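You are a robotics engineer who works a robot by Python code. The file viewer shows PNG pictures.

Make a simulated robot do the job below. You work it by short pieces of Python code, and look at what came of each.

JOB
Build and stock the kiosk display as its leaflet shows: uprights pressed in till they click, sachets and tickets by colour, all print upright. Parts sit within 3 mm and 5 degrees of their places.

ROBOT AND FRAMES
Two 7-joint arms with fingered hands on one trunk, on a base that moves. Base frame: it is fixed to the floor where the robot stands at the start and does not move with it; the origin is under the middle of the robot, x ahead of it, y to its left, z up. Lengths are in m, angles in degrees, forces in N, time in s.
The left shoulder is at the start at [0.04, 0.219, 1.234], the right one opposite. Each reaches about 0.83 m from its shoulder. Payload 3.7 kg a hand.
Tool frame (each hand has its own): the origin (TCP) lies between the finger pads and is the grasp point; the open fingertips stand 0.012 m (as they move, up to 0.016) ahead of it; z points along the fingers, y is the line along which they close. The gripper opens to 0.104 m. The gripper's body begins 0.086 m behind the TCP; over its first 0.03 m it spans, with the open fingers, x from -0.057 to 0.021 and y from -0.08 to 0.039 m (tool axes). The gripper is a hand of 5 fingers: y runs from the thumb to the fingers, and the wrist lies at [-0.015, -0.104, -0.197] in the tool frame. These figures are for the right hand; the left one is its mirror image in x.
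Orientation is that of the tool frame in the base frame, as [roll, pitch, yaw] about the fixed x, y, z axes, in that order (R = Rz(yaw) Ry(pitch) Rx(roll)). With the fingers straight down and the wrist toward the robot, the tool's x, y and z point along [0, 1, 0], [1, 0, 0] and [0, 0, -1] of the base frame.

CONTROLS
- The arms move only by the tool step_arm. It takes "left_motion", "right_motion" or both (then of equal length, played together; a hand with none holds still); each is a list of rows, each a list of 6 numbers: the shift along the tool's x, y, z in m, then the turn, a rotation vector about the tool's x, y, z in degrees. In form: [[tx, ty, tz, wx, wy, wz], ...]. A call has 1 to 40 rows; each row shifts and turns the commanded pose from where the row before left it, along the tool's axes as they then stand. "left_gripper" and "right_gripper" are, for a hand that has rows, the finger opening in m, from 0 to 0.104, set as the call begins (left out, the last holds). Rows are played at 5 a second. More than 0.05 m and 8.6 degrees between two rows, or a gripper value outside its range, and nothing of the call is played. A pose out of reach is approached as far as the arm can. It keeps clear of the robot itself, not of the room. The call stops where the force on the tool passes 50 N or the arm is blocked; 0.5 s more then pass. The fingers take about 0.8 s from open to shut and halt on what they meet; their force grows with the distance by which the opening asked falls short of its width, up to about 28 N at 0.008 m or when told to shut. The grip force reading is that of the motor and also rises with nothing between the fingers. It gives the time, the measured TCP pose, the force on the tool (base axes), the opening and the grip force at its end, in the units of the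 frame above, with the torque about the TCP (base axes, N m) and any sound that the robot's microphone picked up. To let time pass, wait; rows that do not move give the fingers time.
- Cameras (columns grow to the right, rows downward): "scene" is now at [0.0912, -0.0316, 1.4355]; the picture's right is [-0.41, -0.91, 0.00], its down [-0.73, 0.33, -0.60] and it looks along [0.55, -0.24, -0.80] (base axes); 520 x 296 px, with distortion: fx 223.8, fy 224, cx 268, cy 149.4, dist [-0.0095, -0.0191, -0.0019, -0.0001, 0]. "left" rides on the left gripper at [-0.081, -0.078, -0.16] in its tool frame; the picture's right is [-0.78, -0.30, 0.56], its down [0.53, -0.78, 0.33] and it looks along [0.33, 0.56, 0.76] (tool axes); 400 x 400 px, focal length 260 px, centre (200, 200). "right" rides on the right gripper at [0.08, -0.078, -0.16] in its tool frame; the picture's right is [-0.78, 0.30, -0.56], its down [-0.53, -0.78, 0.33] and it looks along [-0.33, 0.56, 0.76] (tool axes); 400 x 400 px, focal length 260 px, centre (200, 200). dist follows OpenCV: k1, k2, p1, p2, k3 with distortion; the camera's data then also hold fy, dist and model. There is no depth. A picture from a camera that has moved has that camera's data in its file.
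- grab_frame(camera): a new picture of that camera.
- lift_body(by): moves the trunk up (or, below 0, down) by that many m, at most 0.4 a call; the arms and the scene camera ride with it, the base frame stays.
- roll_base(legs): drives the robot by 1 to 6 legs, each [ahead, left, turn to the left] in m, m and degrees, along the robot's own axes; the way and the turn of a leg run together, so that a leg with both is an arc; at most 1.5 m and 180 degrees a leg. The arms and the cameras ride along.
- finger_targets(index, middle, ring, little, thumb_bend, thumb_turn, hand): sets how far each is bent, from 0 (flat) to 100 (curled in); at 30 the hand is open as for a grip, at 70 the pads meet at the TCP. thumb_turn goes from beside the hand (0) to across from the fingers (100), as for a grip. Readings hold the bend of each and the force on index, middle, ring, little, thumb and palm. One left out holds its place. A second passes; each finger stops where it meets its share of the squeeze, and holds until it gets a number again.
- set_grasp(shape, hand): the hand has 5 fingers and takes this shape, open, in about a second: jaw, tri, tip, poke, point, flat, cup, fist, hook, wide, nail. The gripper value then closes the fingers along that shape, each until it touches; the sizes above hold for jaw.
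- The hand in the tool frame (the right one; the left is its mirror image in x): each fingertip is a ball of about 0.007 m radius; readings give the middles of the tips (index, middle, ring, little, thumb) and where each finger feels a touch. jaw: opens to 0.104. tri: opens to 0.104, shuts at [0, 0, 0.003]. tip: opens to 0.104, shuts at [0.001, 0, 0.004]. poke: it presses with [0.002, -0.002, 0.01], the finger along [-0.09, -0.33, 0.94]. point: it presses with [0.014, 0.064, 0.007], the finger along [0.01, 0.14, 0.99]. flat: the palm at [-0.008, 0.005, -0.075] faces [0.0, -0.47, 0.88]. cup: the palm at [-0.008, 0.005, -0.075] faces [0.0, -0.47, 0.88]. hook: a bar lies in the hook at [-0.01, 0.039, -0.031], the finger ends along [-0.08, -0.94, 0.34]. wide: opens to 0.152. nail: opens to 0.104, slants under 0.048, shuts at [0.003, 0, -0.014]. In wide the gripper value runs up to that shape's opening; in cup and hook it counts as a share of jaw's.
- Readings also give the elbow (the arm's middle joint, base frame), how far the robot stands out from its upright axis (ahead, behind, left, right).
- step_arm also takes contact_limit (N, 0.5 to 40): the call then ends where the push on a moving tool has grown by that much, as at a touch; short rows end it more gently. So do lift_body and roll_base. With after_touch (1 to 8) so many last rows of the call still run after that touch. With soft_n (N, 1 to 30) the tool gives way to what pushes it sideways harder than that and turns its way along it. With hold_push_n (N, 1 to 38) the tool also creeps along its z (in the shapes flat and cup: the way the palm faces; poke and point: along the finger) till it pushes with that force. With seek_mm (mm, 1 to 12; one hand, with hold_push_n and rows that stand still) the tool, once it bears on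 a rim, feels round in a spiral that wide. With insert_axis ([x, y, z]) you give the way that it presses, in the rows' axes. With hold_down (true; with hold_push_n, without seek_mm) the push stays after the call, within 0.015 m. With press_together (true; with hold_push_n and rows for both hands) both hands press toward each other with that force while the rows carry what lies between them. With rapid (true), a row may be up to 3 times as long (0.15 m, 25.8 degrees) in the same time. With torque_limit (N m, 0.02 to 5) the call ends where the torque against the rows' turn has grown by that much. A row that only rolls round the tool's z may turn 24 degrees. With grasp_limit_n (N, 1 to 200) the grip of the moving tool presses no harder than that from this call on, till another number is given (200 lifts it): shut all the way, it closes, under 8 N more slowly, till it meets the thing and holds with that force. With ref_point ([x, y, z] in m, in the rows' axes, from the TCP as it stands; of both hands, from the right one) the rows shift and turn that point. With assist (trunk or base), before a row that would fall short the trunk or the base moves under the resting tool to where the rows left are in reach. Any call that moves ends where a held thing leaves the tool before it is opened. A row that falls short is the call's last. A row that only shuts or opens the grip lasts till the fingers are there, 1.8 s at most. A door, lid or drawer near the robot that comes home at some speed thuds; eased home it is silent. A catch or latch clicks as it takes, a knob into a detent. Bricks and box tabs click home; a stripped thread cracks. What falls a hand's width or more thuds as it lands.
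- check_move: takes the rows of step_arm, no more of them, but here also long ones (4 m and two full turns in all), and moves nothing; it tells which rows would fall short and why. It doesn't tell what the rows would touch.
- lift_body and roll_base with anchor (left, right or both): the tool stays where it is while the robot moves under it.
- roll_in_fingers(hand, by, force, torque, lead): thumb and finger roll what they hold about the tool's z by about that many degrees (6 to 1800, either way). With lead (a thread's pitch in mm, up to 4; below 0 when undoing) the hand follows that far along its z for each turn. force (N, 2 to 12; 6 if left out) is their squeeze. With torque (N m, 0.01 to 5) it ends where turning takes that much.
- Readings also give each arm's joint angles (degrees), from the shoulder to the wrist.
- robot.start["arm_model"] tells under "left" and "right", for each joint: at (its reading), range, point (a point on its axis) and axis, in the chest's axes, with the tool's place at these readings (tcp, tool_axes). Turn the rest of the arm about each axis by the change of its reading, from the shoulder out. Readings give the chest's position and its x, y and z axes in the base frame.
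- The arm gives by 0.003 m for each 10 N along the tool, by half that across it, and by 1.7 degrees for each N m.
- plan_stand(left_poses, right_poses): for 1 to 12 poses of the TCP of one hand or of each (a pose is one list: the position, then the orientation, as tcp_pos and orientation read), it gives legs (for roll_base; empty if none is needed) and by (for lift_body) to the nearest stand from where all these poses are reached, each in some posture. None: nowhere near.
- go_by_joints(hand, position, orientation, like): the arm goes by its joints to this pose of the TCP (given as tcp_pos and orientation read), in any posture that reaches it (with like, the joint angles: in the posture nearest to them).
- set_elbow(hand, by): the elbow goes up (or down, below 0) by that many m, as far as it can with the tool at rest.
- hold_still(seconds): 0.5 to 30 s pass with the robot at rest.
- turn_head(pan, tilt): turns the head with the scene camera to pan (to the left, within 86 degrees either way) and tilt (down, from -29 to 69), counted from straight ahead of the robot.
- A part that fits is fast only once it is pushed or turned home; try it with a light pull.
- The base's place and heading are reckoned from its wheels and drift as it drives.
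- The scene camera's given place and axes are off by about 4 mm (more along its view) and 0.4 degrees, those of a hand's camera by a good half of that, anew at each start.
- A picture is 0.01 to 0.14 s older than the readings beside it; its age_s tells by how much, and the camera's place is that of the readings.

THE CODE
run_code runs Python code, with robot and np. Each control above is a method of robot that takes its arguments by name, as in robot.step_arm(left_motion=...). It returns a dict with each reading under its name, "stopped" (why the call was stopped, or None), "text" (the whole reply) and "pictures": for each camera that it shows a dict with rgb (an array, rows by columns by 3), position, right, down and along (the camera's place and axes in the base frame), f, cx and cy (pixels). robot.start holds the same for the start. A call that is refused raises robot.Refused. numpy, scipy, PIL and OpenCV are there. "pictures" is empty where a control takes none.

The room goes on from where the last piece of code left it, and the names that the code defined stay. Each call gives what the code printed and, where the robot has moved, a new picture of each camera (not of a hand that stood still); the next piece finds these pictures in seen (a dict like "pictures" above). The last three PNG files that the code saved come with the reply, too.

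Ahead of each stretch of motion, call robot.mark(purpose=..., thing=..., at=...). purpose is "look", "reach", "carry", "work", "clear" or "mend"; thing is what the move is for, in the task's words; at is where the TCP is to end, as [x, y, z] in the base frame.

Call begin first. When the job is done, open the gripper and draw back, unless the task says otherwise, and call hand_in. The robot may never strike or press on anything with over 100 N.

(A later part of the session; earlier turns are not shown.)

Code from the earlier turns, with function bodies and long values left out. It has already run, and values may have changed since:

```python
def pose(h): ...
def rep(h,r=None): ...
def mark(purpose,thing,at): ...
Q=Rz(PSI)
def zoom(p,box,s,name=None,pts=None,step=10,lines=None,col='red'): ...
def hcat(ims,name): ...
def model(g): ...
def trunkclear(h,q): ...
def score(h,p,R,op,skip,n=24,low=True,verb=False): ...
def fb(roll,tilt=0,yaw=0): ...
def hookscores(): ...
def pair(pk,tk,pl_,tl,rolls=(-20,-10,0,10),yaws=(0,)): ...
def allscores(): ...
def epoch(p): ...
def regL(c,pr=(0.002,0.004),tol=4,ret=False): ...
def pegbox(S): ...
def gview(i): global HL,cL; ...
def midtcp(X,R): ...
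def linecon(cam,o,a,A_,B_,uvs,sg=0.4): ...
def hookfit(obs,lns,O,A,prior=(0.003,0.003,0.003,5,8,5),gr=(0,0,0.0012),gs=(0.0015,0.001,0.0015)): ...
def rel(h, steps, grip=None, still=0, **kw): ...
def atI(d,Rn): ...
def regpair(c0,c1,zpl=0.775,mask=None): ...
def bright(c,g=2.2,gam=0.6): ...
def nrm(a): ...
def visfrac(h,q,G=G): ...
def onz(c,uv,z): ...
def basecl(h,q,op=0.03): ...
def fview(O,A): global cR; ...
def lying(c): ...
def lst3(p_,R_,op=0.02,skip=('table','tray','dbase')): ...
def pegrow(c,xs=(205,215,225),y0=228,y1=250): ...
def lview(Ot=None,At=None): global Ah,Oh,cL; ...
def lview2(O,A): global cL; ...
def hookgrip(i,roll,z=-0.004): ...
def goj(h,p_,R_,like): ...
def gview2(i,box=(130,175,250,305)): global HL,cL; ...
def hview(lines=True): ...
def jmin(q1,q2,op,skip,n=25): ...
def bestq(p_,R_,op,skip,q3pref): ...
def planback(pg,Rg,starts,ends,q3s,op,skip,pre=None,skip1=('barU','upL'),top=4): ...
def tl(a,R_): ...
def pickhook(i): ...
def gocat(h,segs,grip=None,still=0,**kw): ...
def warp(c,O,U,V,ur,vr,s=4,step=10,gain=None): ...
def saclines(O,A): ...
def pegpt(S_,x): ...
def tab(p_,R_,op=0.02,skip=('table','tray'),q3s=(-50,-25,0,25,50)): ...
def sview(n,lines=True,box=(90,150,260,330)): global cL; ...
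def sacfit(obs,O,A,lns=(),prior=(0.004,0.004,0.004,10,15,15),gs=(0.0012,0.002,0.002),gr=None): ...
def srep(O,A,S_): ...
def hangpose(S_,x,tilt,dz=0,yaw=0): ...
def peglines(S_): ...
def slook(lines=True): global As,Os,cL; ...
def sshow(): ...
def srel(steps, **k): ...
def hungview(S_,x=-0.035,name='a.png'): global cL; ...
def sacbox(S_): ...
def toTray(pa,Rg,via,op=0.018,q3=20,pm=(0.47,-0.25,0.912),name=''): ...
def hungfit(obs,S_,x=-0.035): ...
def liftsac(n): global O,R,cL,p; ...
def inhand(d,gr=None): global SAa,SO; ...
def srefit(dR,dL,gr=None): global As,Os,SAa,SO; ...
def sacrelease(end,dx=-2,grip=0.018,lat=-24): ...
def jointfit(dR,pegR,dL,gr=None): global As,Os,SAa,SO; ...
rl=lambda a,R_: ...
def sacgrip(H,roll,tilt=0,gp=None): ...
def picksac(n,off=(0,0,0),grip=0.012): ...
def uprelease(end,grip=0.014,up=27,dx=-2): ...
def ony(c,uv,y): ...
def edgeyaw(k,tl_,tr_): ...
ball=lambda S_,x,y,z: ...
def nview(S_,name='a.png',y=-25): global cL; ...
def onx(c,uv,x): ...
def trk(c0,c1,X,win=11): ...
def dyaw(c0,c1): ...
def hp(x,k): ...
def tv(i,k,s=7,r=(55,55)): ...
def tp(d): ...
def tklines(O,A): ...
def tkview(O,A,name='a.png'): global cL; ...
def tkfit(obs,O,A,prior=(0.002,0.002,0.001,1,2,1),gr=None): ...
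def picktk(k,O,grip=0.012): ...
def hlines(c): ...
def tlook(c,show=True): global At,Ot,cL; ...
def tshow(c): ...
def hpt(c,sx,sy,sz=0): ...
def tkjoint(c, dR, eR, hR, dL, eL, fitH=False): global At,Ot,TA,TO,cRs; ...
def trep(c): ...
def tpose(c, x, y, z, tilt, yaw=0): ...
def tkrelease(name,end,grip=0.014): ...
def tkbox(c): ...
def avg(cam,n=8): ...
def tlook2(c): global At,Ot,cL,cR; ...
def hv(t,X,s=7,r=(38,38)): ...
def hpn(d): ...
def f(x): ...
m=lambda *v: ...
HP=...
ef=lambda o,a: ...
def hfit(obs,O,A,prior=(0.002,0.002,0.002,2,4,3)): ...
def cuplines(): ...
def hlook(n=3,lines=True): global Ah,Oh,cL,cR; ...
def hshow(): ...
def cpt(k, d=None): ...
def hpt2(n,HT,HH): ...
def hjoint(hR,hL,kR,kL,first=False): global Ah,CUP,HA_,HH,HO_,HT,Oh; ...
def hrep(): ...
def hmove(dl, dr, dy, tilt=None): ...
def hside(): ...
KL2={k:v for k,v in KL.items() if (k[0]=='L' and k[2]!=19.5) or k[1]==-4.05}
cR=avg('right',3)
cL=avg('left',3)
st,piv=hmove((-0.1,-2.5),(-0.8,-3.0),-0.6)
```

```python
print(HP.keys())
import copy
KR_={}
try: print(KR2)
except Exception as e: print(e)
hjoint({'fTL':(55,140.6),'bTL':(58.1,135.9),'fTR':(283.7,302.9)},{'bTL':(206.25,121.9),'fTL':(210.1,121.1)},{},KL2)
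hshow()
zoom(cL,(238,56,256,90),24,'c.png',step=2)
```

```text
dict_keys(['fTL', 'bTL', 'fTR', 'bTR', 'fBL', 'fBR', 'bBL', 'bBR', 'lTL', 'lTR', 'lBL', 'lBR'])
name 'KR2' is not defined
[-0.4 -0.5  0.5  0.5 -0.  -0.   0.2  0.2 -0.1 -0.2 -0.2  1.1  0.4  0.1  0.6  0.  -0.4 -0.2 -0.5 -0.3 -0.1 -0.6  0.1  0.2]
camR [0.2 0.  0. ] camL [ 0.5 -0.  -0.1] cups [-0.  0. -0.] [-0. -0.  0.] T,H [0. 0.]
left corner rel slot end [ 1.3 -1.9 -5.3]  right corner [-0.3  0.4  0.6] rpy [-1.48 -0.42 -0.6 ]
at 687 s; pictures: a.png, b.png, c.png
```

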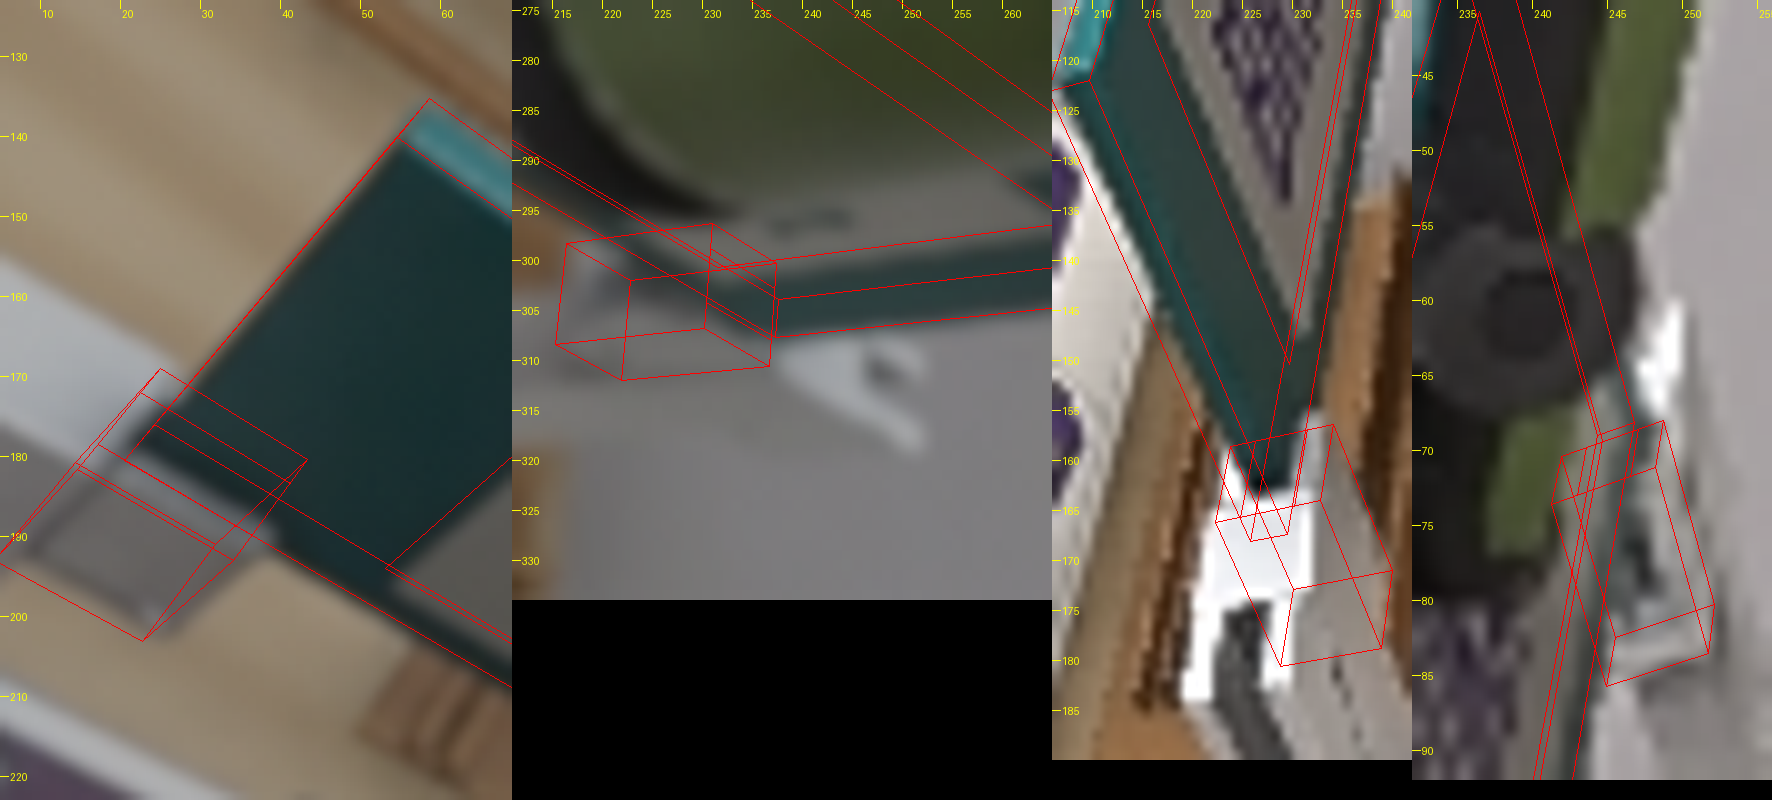

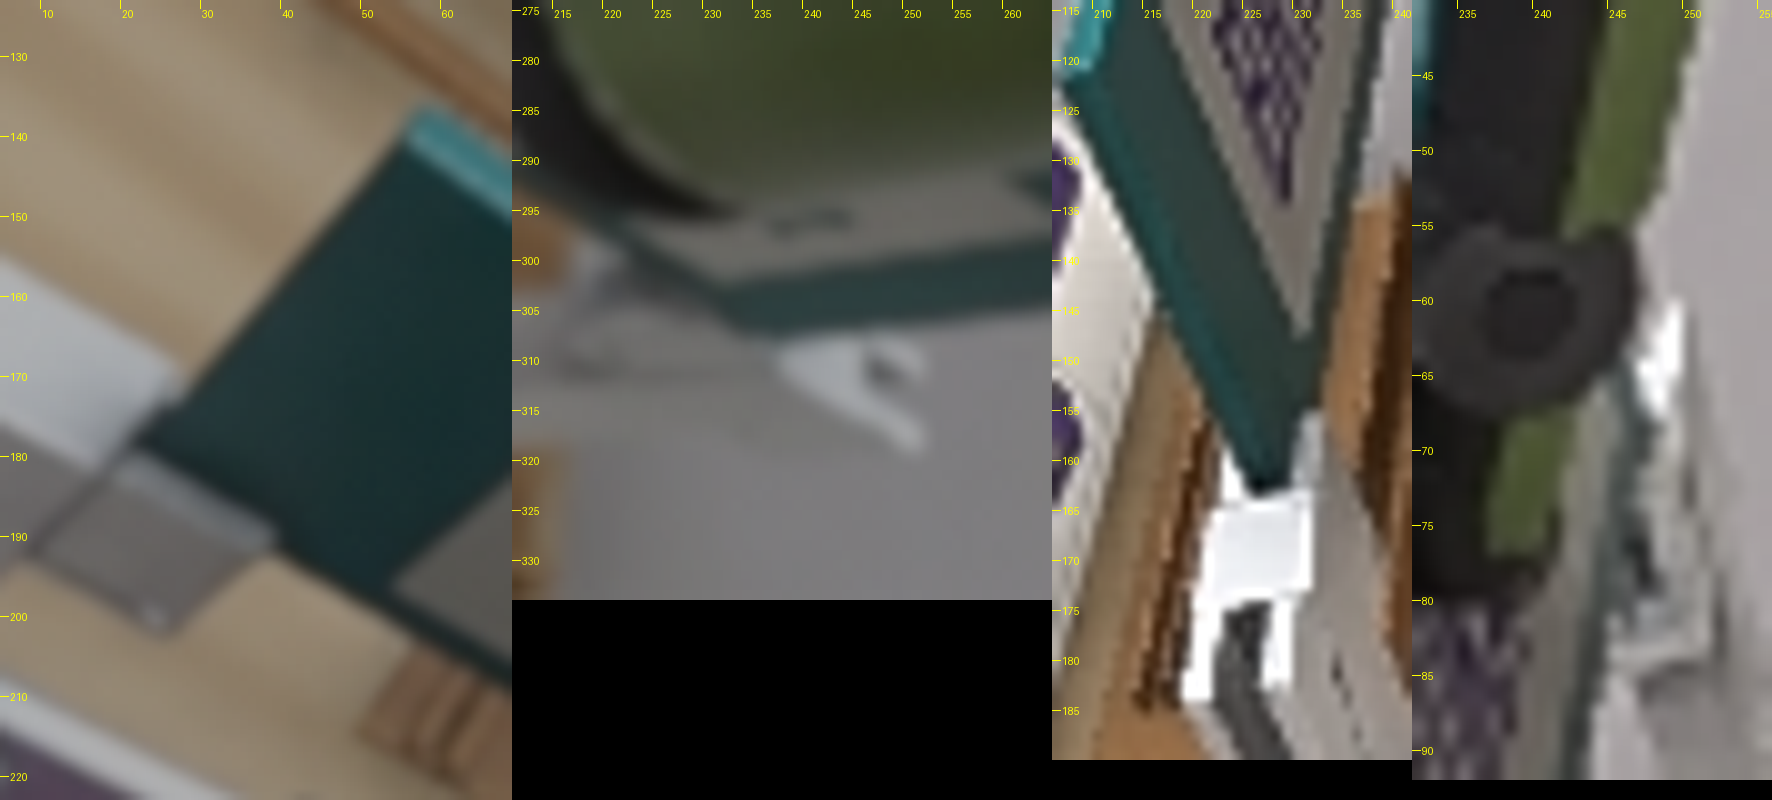

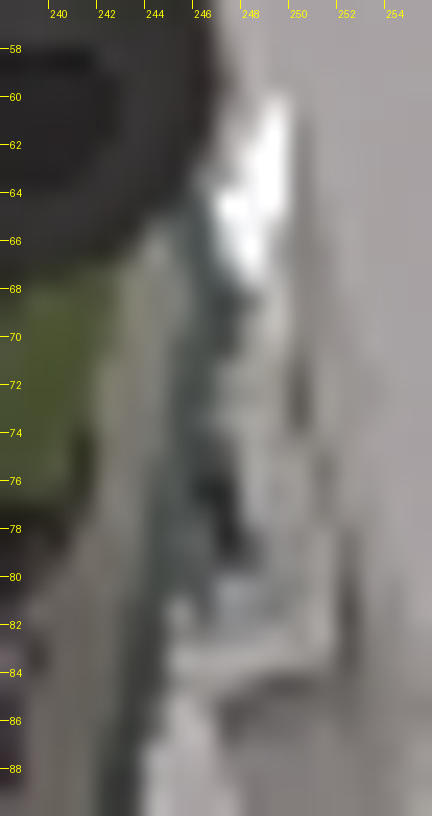

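```python
mark('carry','header',pose('right')[0]+Q@np.array([0,0,-5])/1e3)
r=rel('right',[[0,0.2,-5]],v=0.008,w=4,still=1,contact_limit=2)
hlook(); hside()
```

```text
right t 688.2 stop: None p [0.5917, -0.0572, 1.1209] o [171.0, 12.5, 83.0] F [0.4, 0.6, 0.2] M [-0.01, -0.01, 0.0] w 0.0 g 9.3 ff [8.9, 0.0, 0.0, 0.0, 8.6, 0.0] 
   q [82.5, 24.4, -68.2, 112.8, 41.2, -105.3, 59.9] E [0.3606, -0.2783, 1.1997]
   >> right joints allow a turn about the tool's z of: [130.0, -210.0]
frame sd 4.74
frame sd 3.29
left corner rel slot end [  1.1  -2.5 -10.5]  right corner [-0.4 -0.2 -4.6] rpy [-1.48 -0.42 -0.6 ]
at 688 s; pictures: scene, right, a.png, b.png, c.png
```

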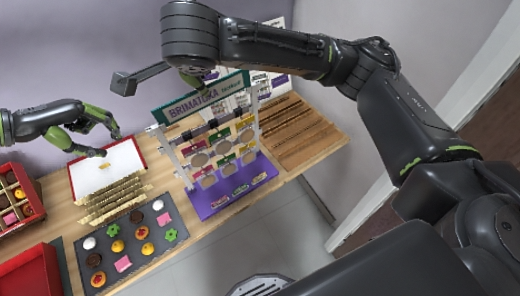

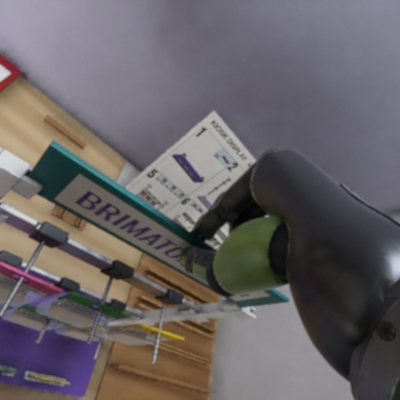

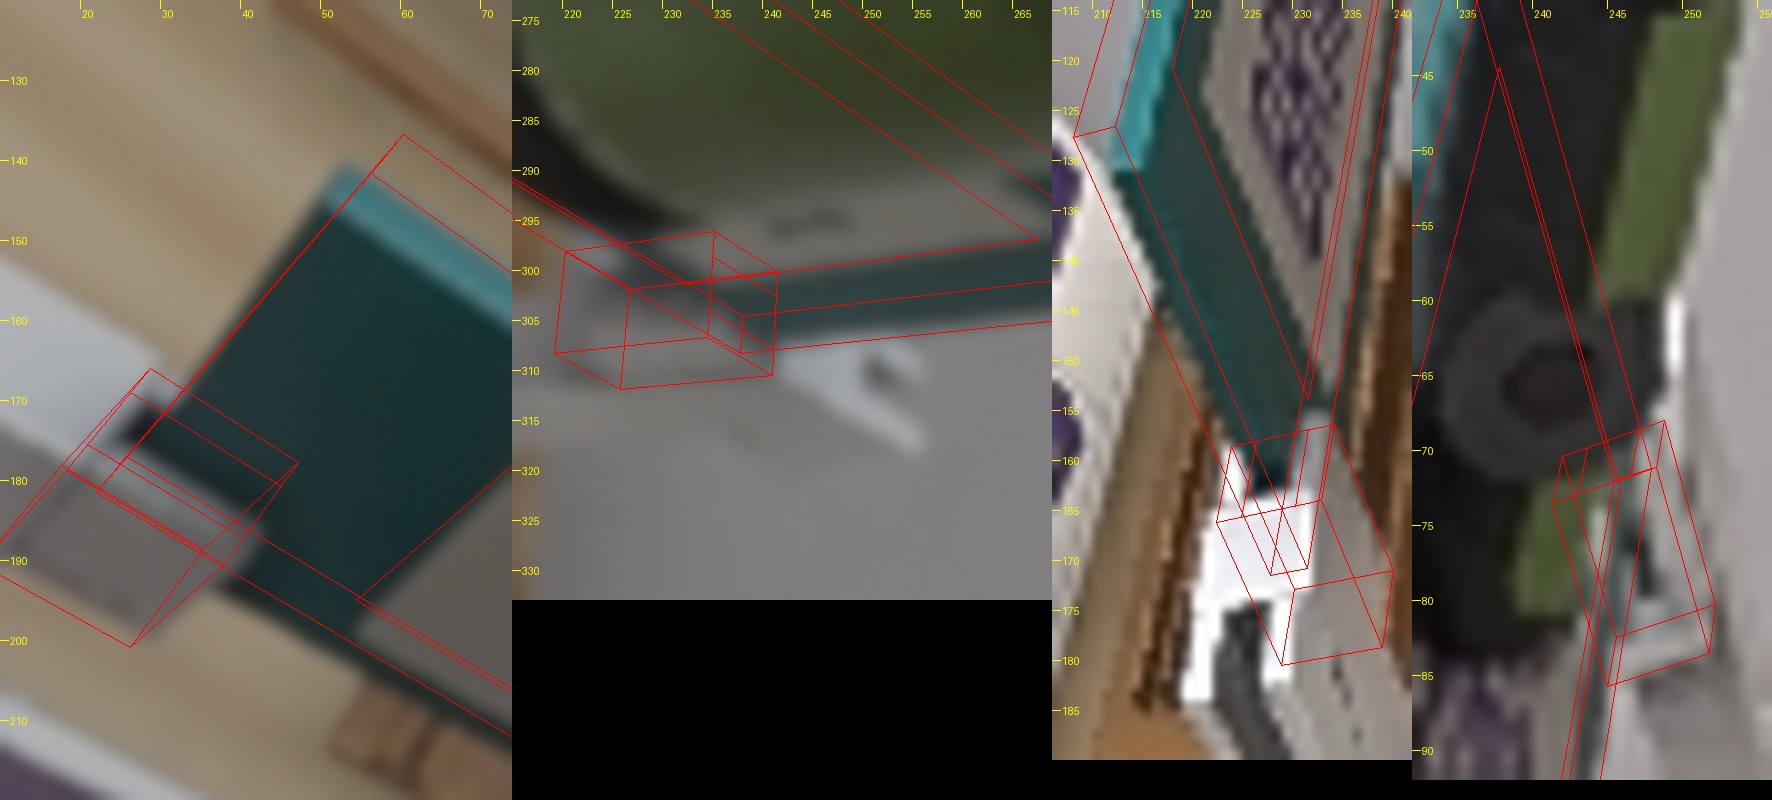

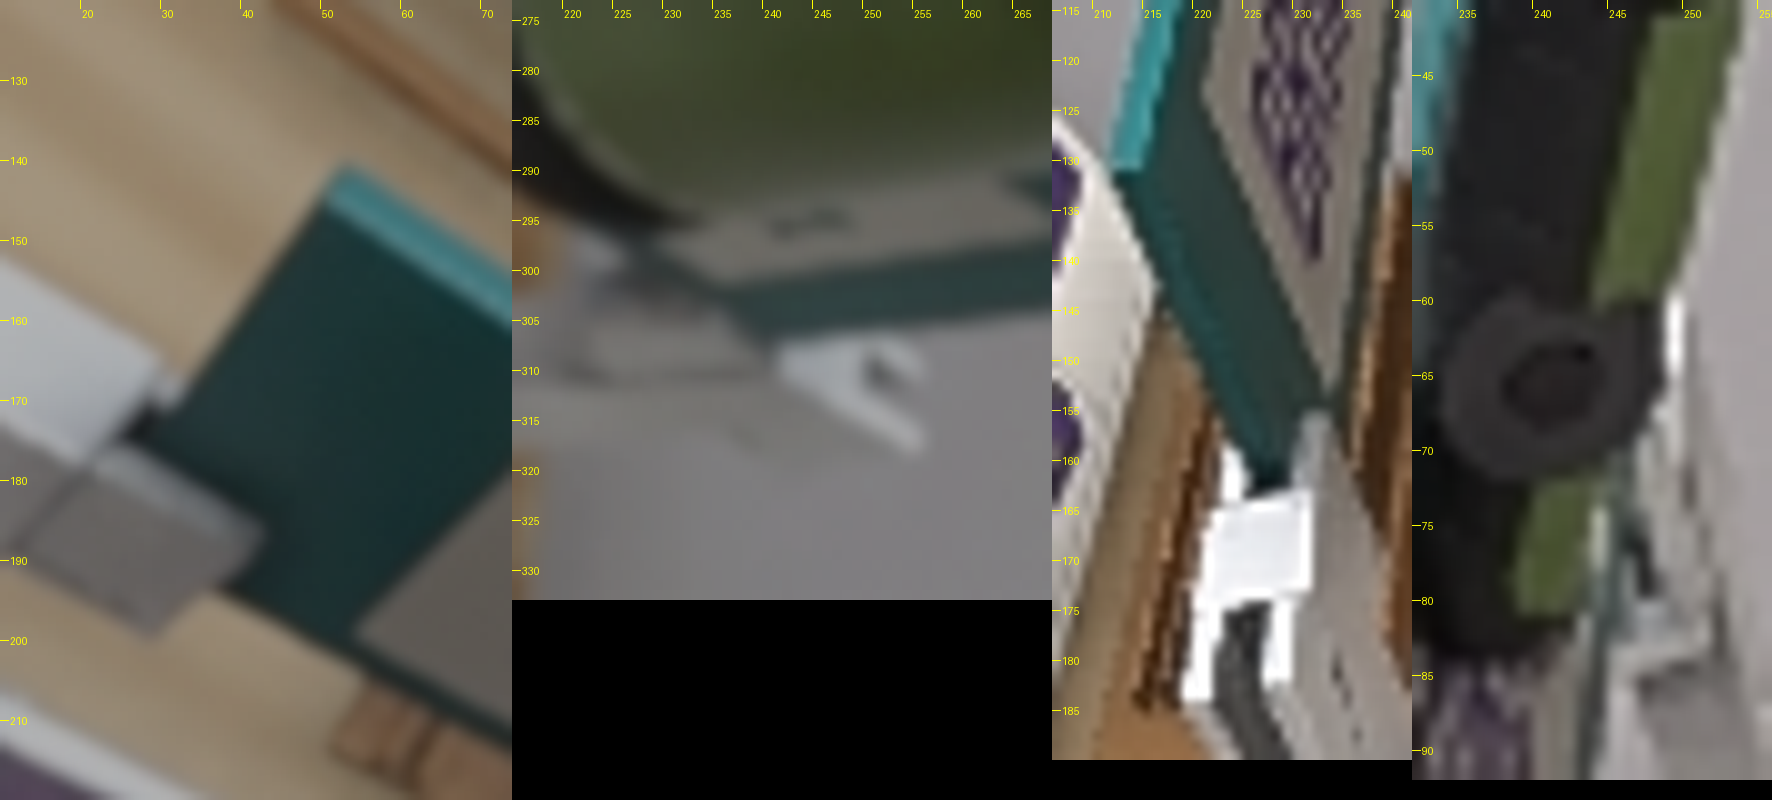

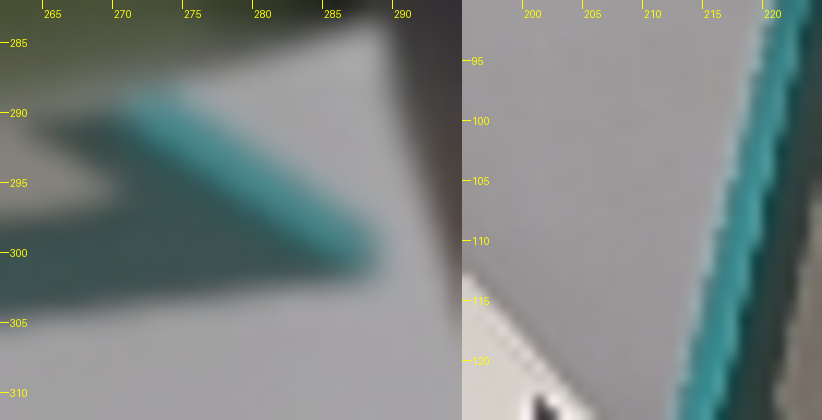

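```python
hjoint({'fTL':(50.6,145.4),'bTL':(53.2,140.2),'fTR':(289,302),'fBR':(240.8,307.5)},{'bTL':(211.5,131.4),'fTL':(215.2,130.7)},{},KL2)
hshow()
zoom(bright(cR,1.5,0.9),(216,290,262,322),24,'c.png',step=2)
```

```text
[-1.  -1.1  1.   1.  -1.7  0.   2.3  0.   0.1  0.2 -0.  -0.3 -0.2  1.1  0.4  0.2  0.6  0.1 -0.4 -0.2 -0.4 -0.2 -0.1 -0.5  0.1  0.3]
camR [ 0.2  0.2 -0.4] camL [ 0.4 -0.  -0.1] cups [-0. -0. -0.] [-0. -0.  0.] T,H [0. 0.]
left corner rel slot end [  0.4  -3.2 -14.9]  right corner [ 0.3 -0.6 -0.1] rpy [-3.68 -0.69 -0.21]
at 688 s; pictures: a.png, b.png, c.png
```

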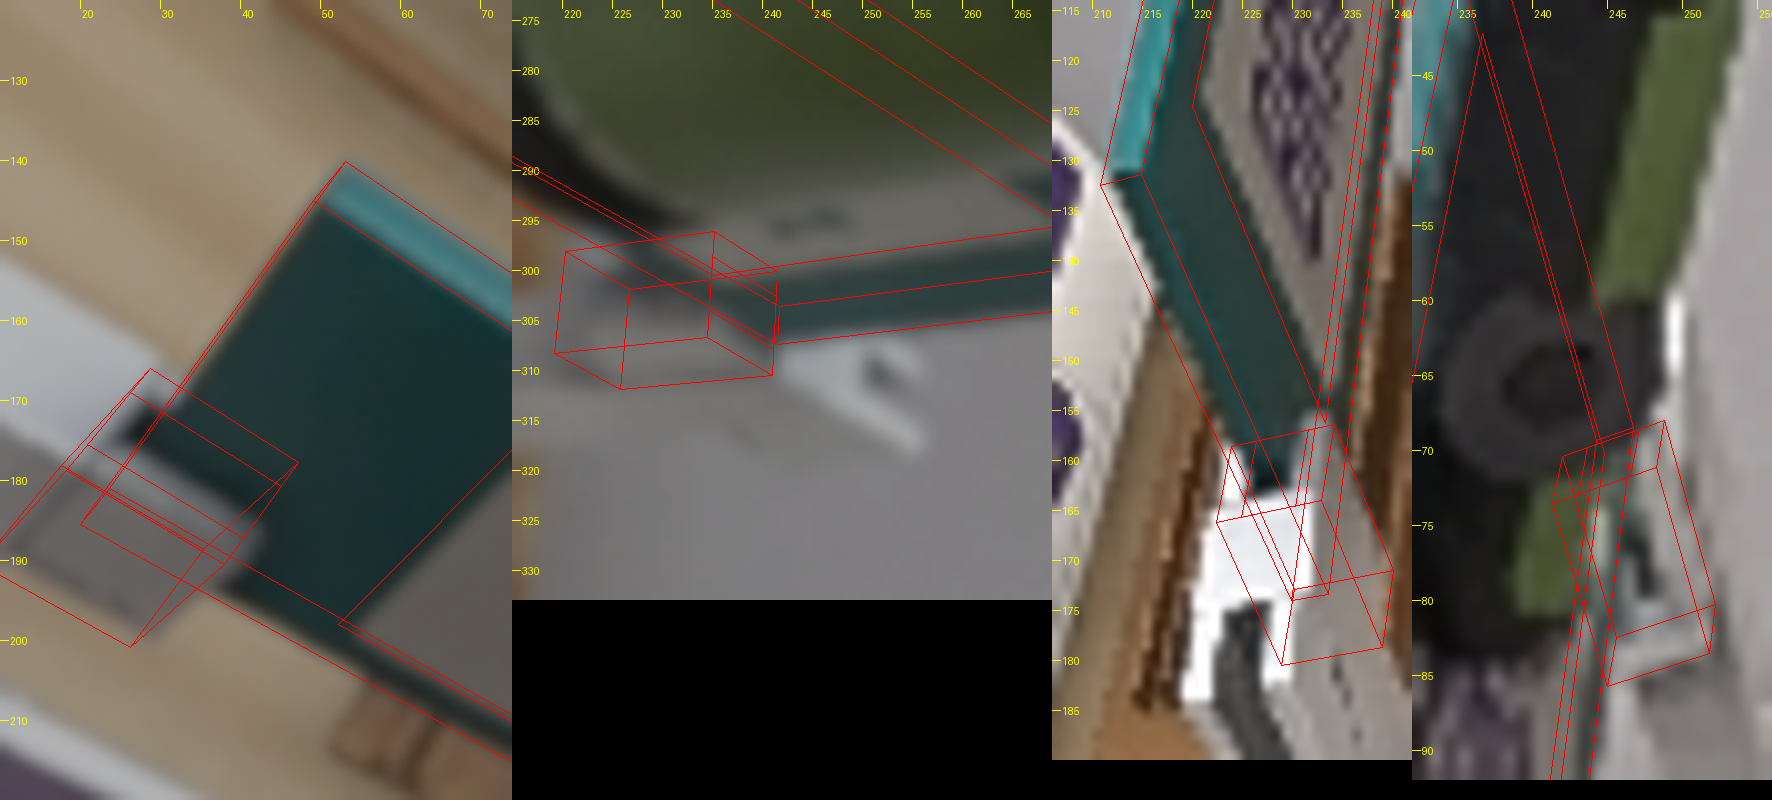

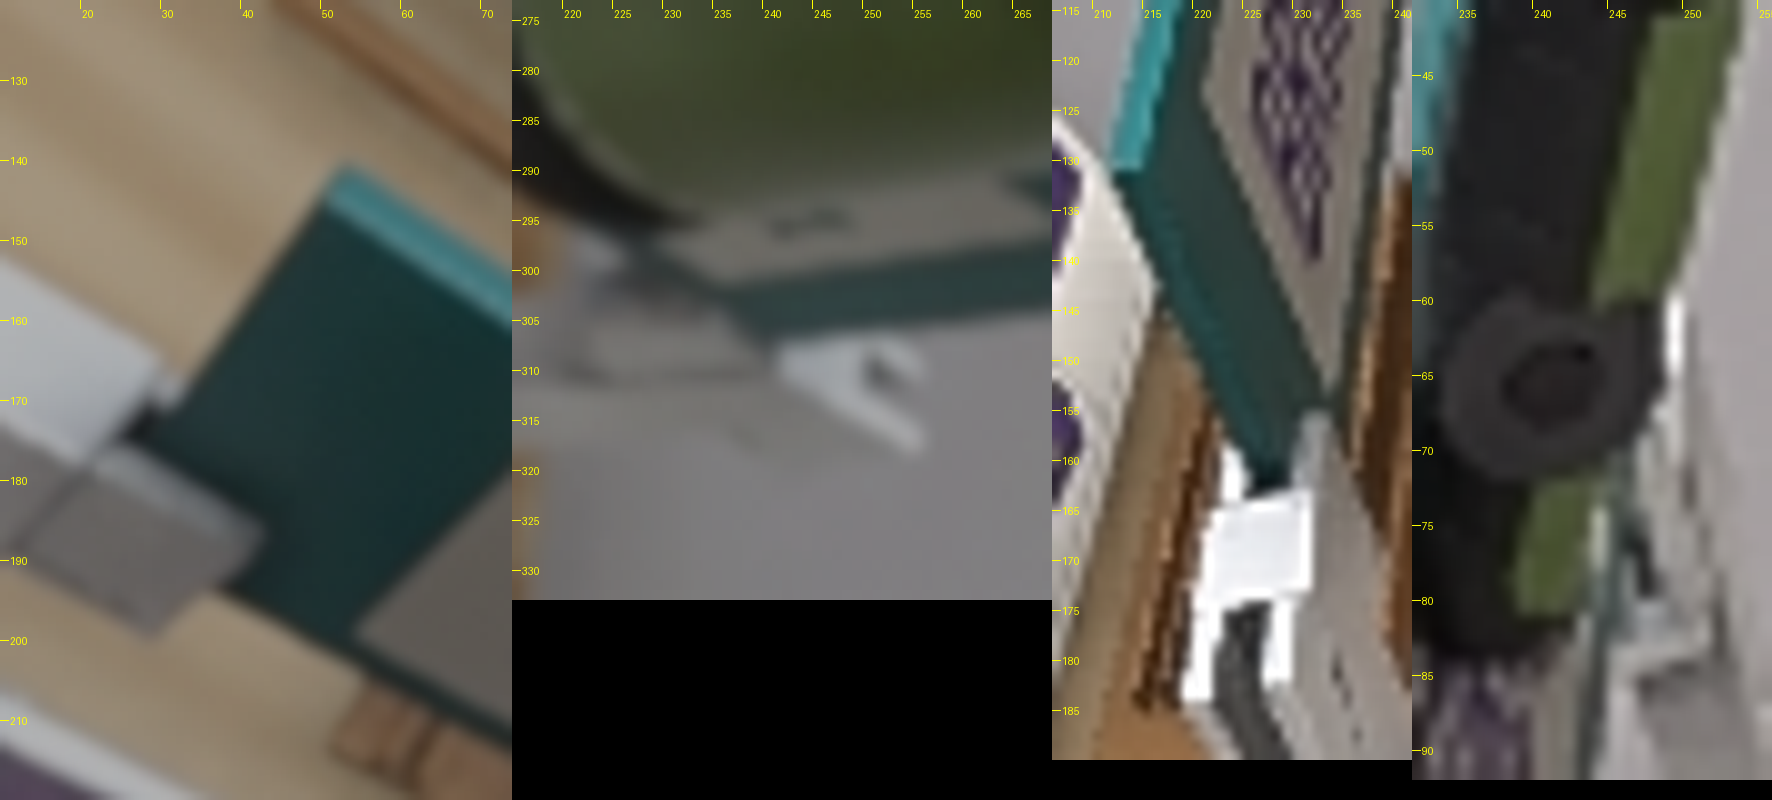

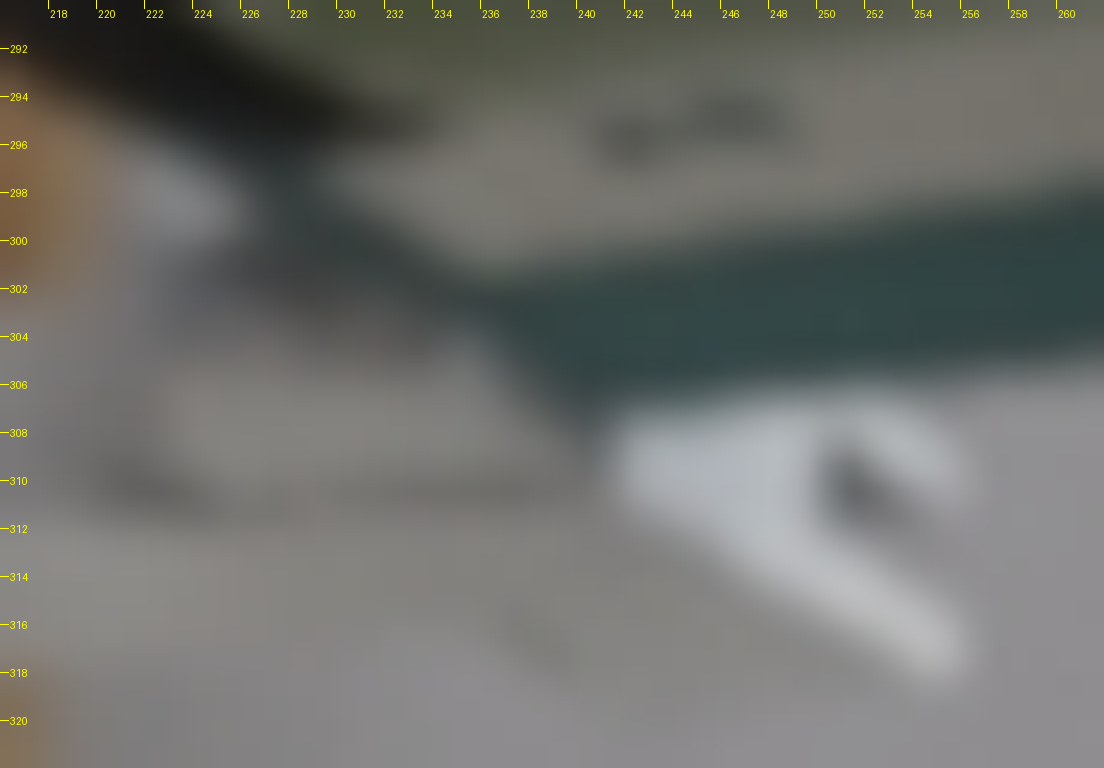

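```python
mark('carry','header',pose('right')[0]+Q@np.array([0,2,0])/1e3)
r=rel('right',[[0,2.0,0]],v=0.005,w=4,still=1,contact_limit=2)
hlook(); hside()
```

```text
right t 689.4 stop: None p [0.5909, -0.053, 1.1213] o [171.1, 12.5, 83.0] F [-0.6, -0.3, -0.7] M [-0.02, 0.0, 0.0] w 0.0 g 9.3 ff [8.8, 0.0, 0.1, 0.0, 8.7, 0.0] 
   q [82.6, 24.0, -68.2, 112.5, 41.2, -105.5, 59.9] E [0.3652, -0.2737, 1.2008]
   >> right joints allow a turn about the tool's z of: [130.0, -210.0]
frame sd 4.62
frame sd 2.21
left corner rel slot end [ -0.6   0.9 -14.5]  right corner [-0.8  3.6  0.3] rpy [-3.67 -0.59 -0.23]
at 689 s; pictures: scene, a.png, b.png, c.png
```

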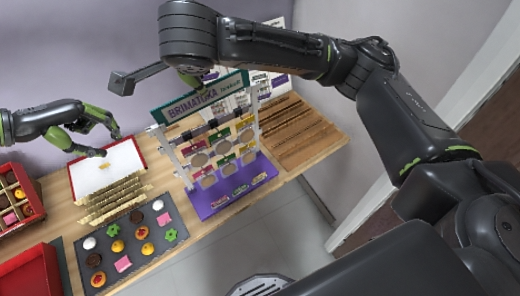

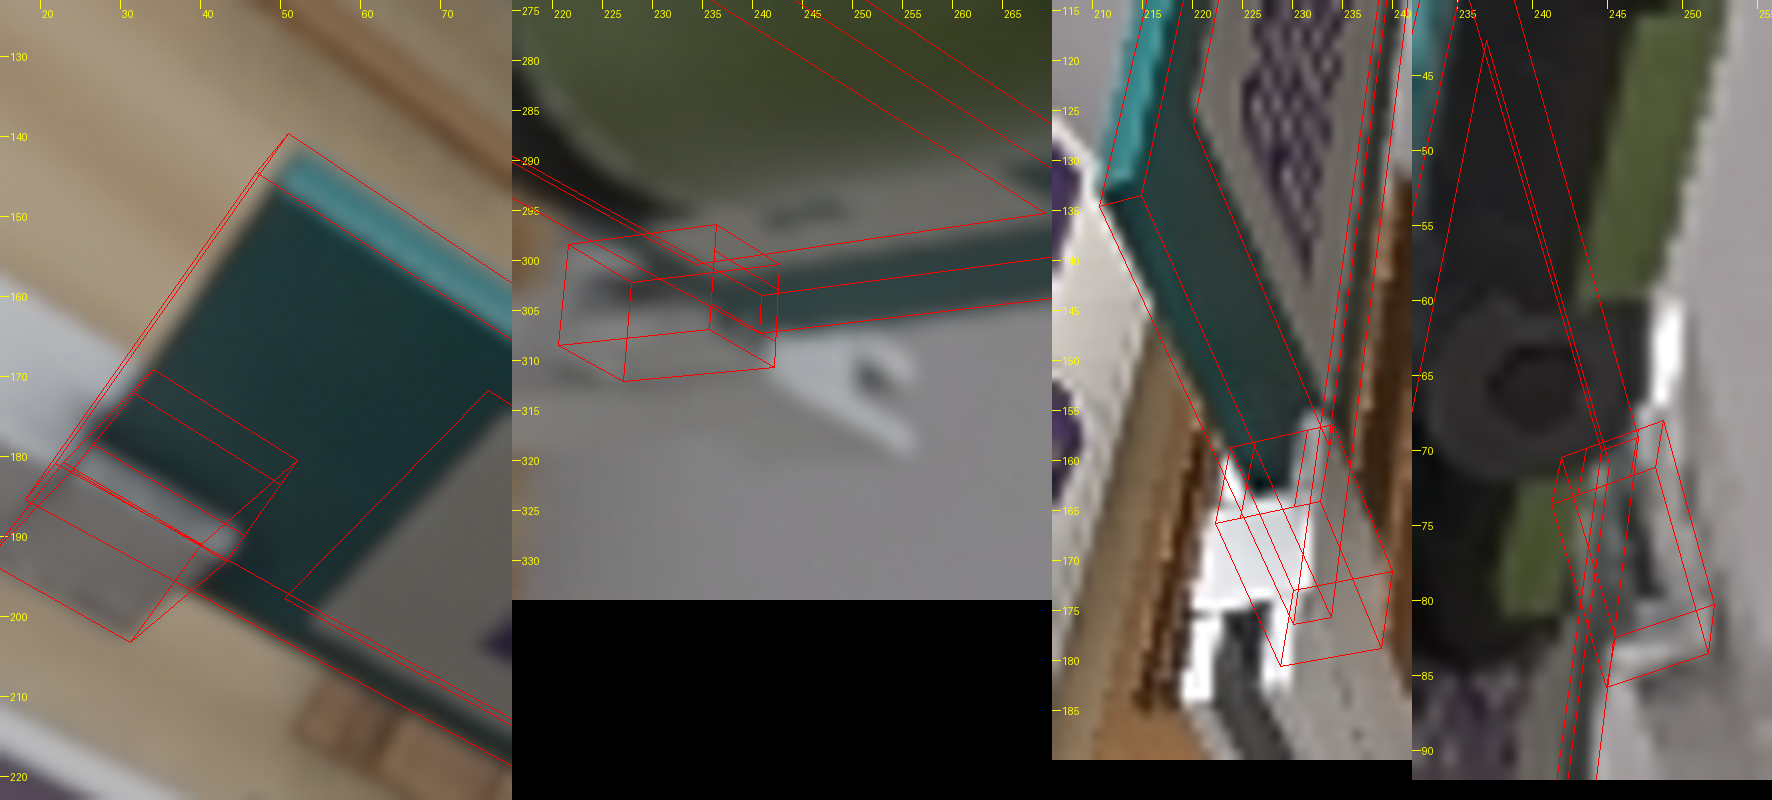

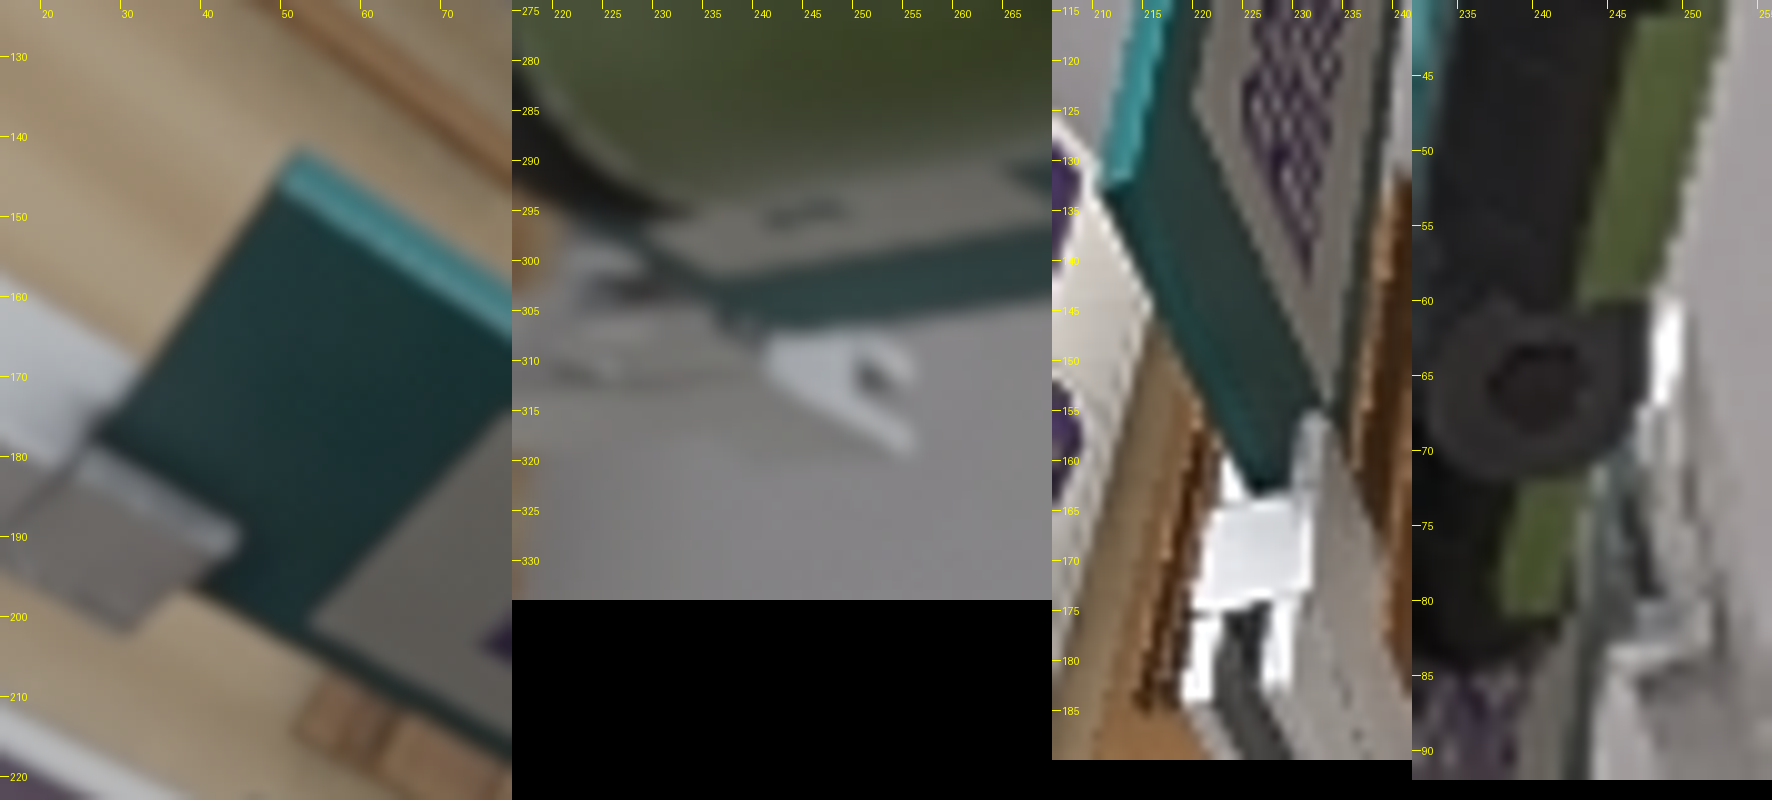

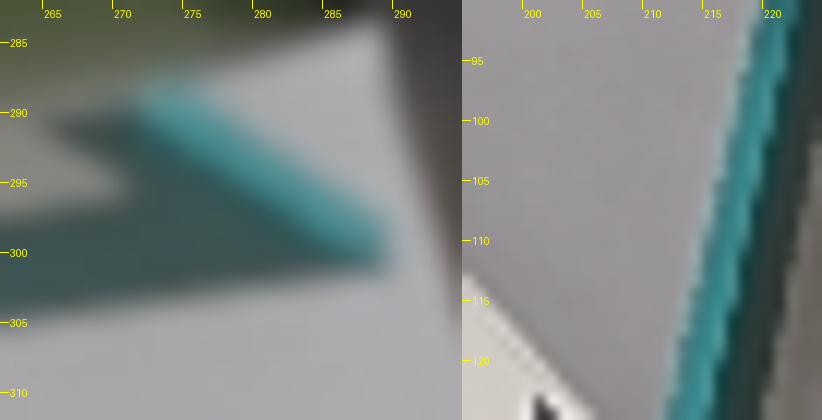

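```python
hjoint({'fTL':(49.8,146.0),'bTL':(52.6,140.9),'fTR':(289.8,301.4),'fBR':(240.5,307.4)},{'bTL':(210.7,133),'fTL':(214.5,132.2)},{},KL2)
hshow()
hcat([zoom(bright(cR,1.5,0.9),(216,290,262,322),24,step=2),zoom(cL,(238,56,256,90),22,step=2)],'c.png')
```

```text
[-0.8 -1.1  0.8  0.8 -2.   0.1  4.5  0.   0.2  0.1 -0.  -0.2 -0.3  1.1  0.4  0.2  0.6  0.  -0.4 -0.2 -0.5 -0.2 -0.1 -0.5  0.   0.2]
camR [ 0.7  0.3 -0.1] camL [ 0.5  0.  -0.1] cups [-0. -0. -0.] [-0. -0.  0.] T,H [0. 0.]
left corner rel slot end [ -0.1   0.  -14.2]  right corner [0.1 2.8 1.8] rpy [-3.98 -0.38 -0.15]
at 689 s; pictures: a.png, b.png, c.png
```

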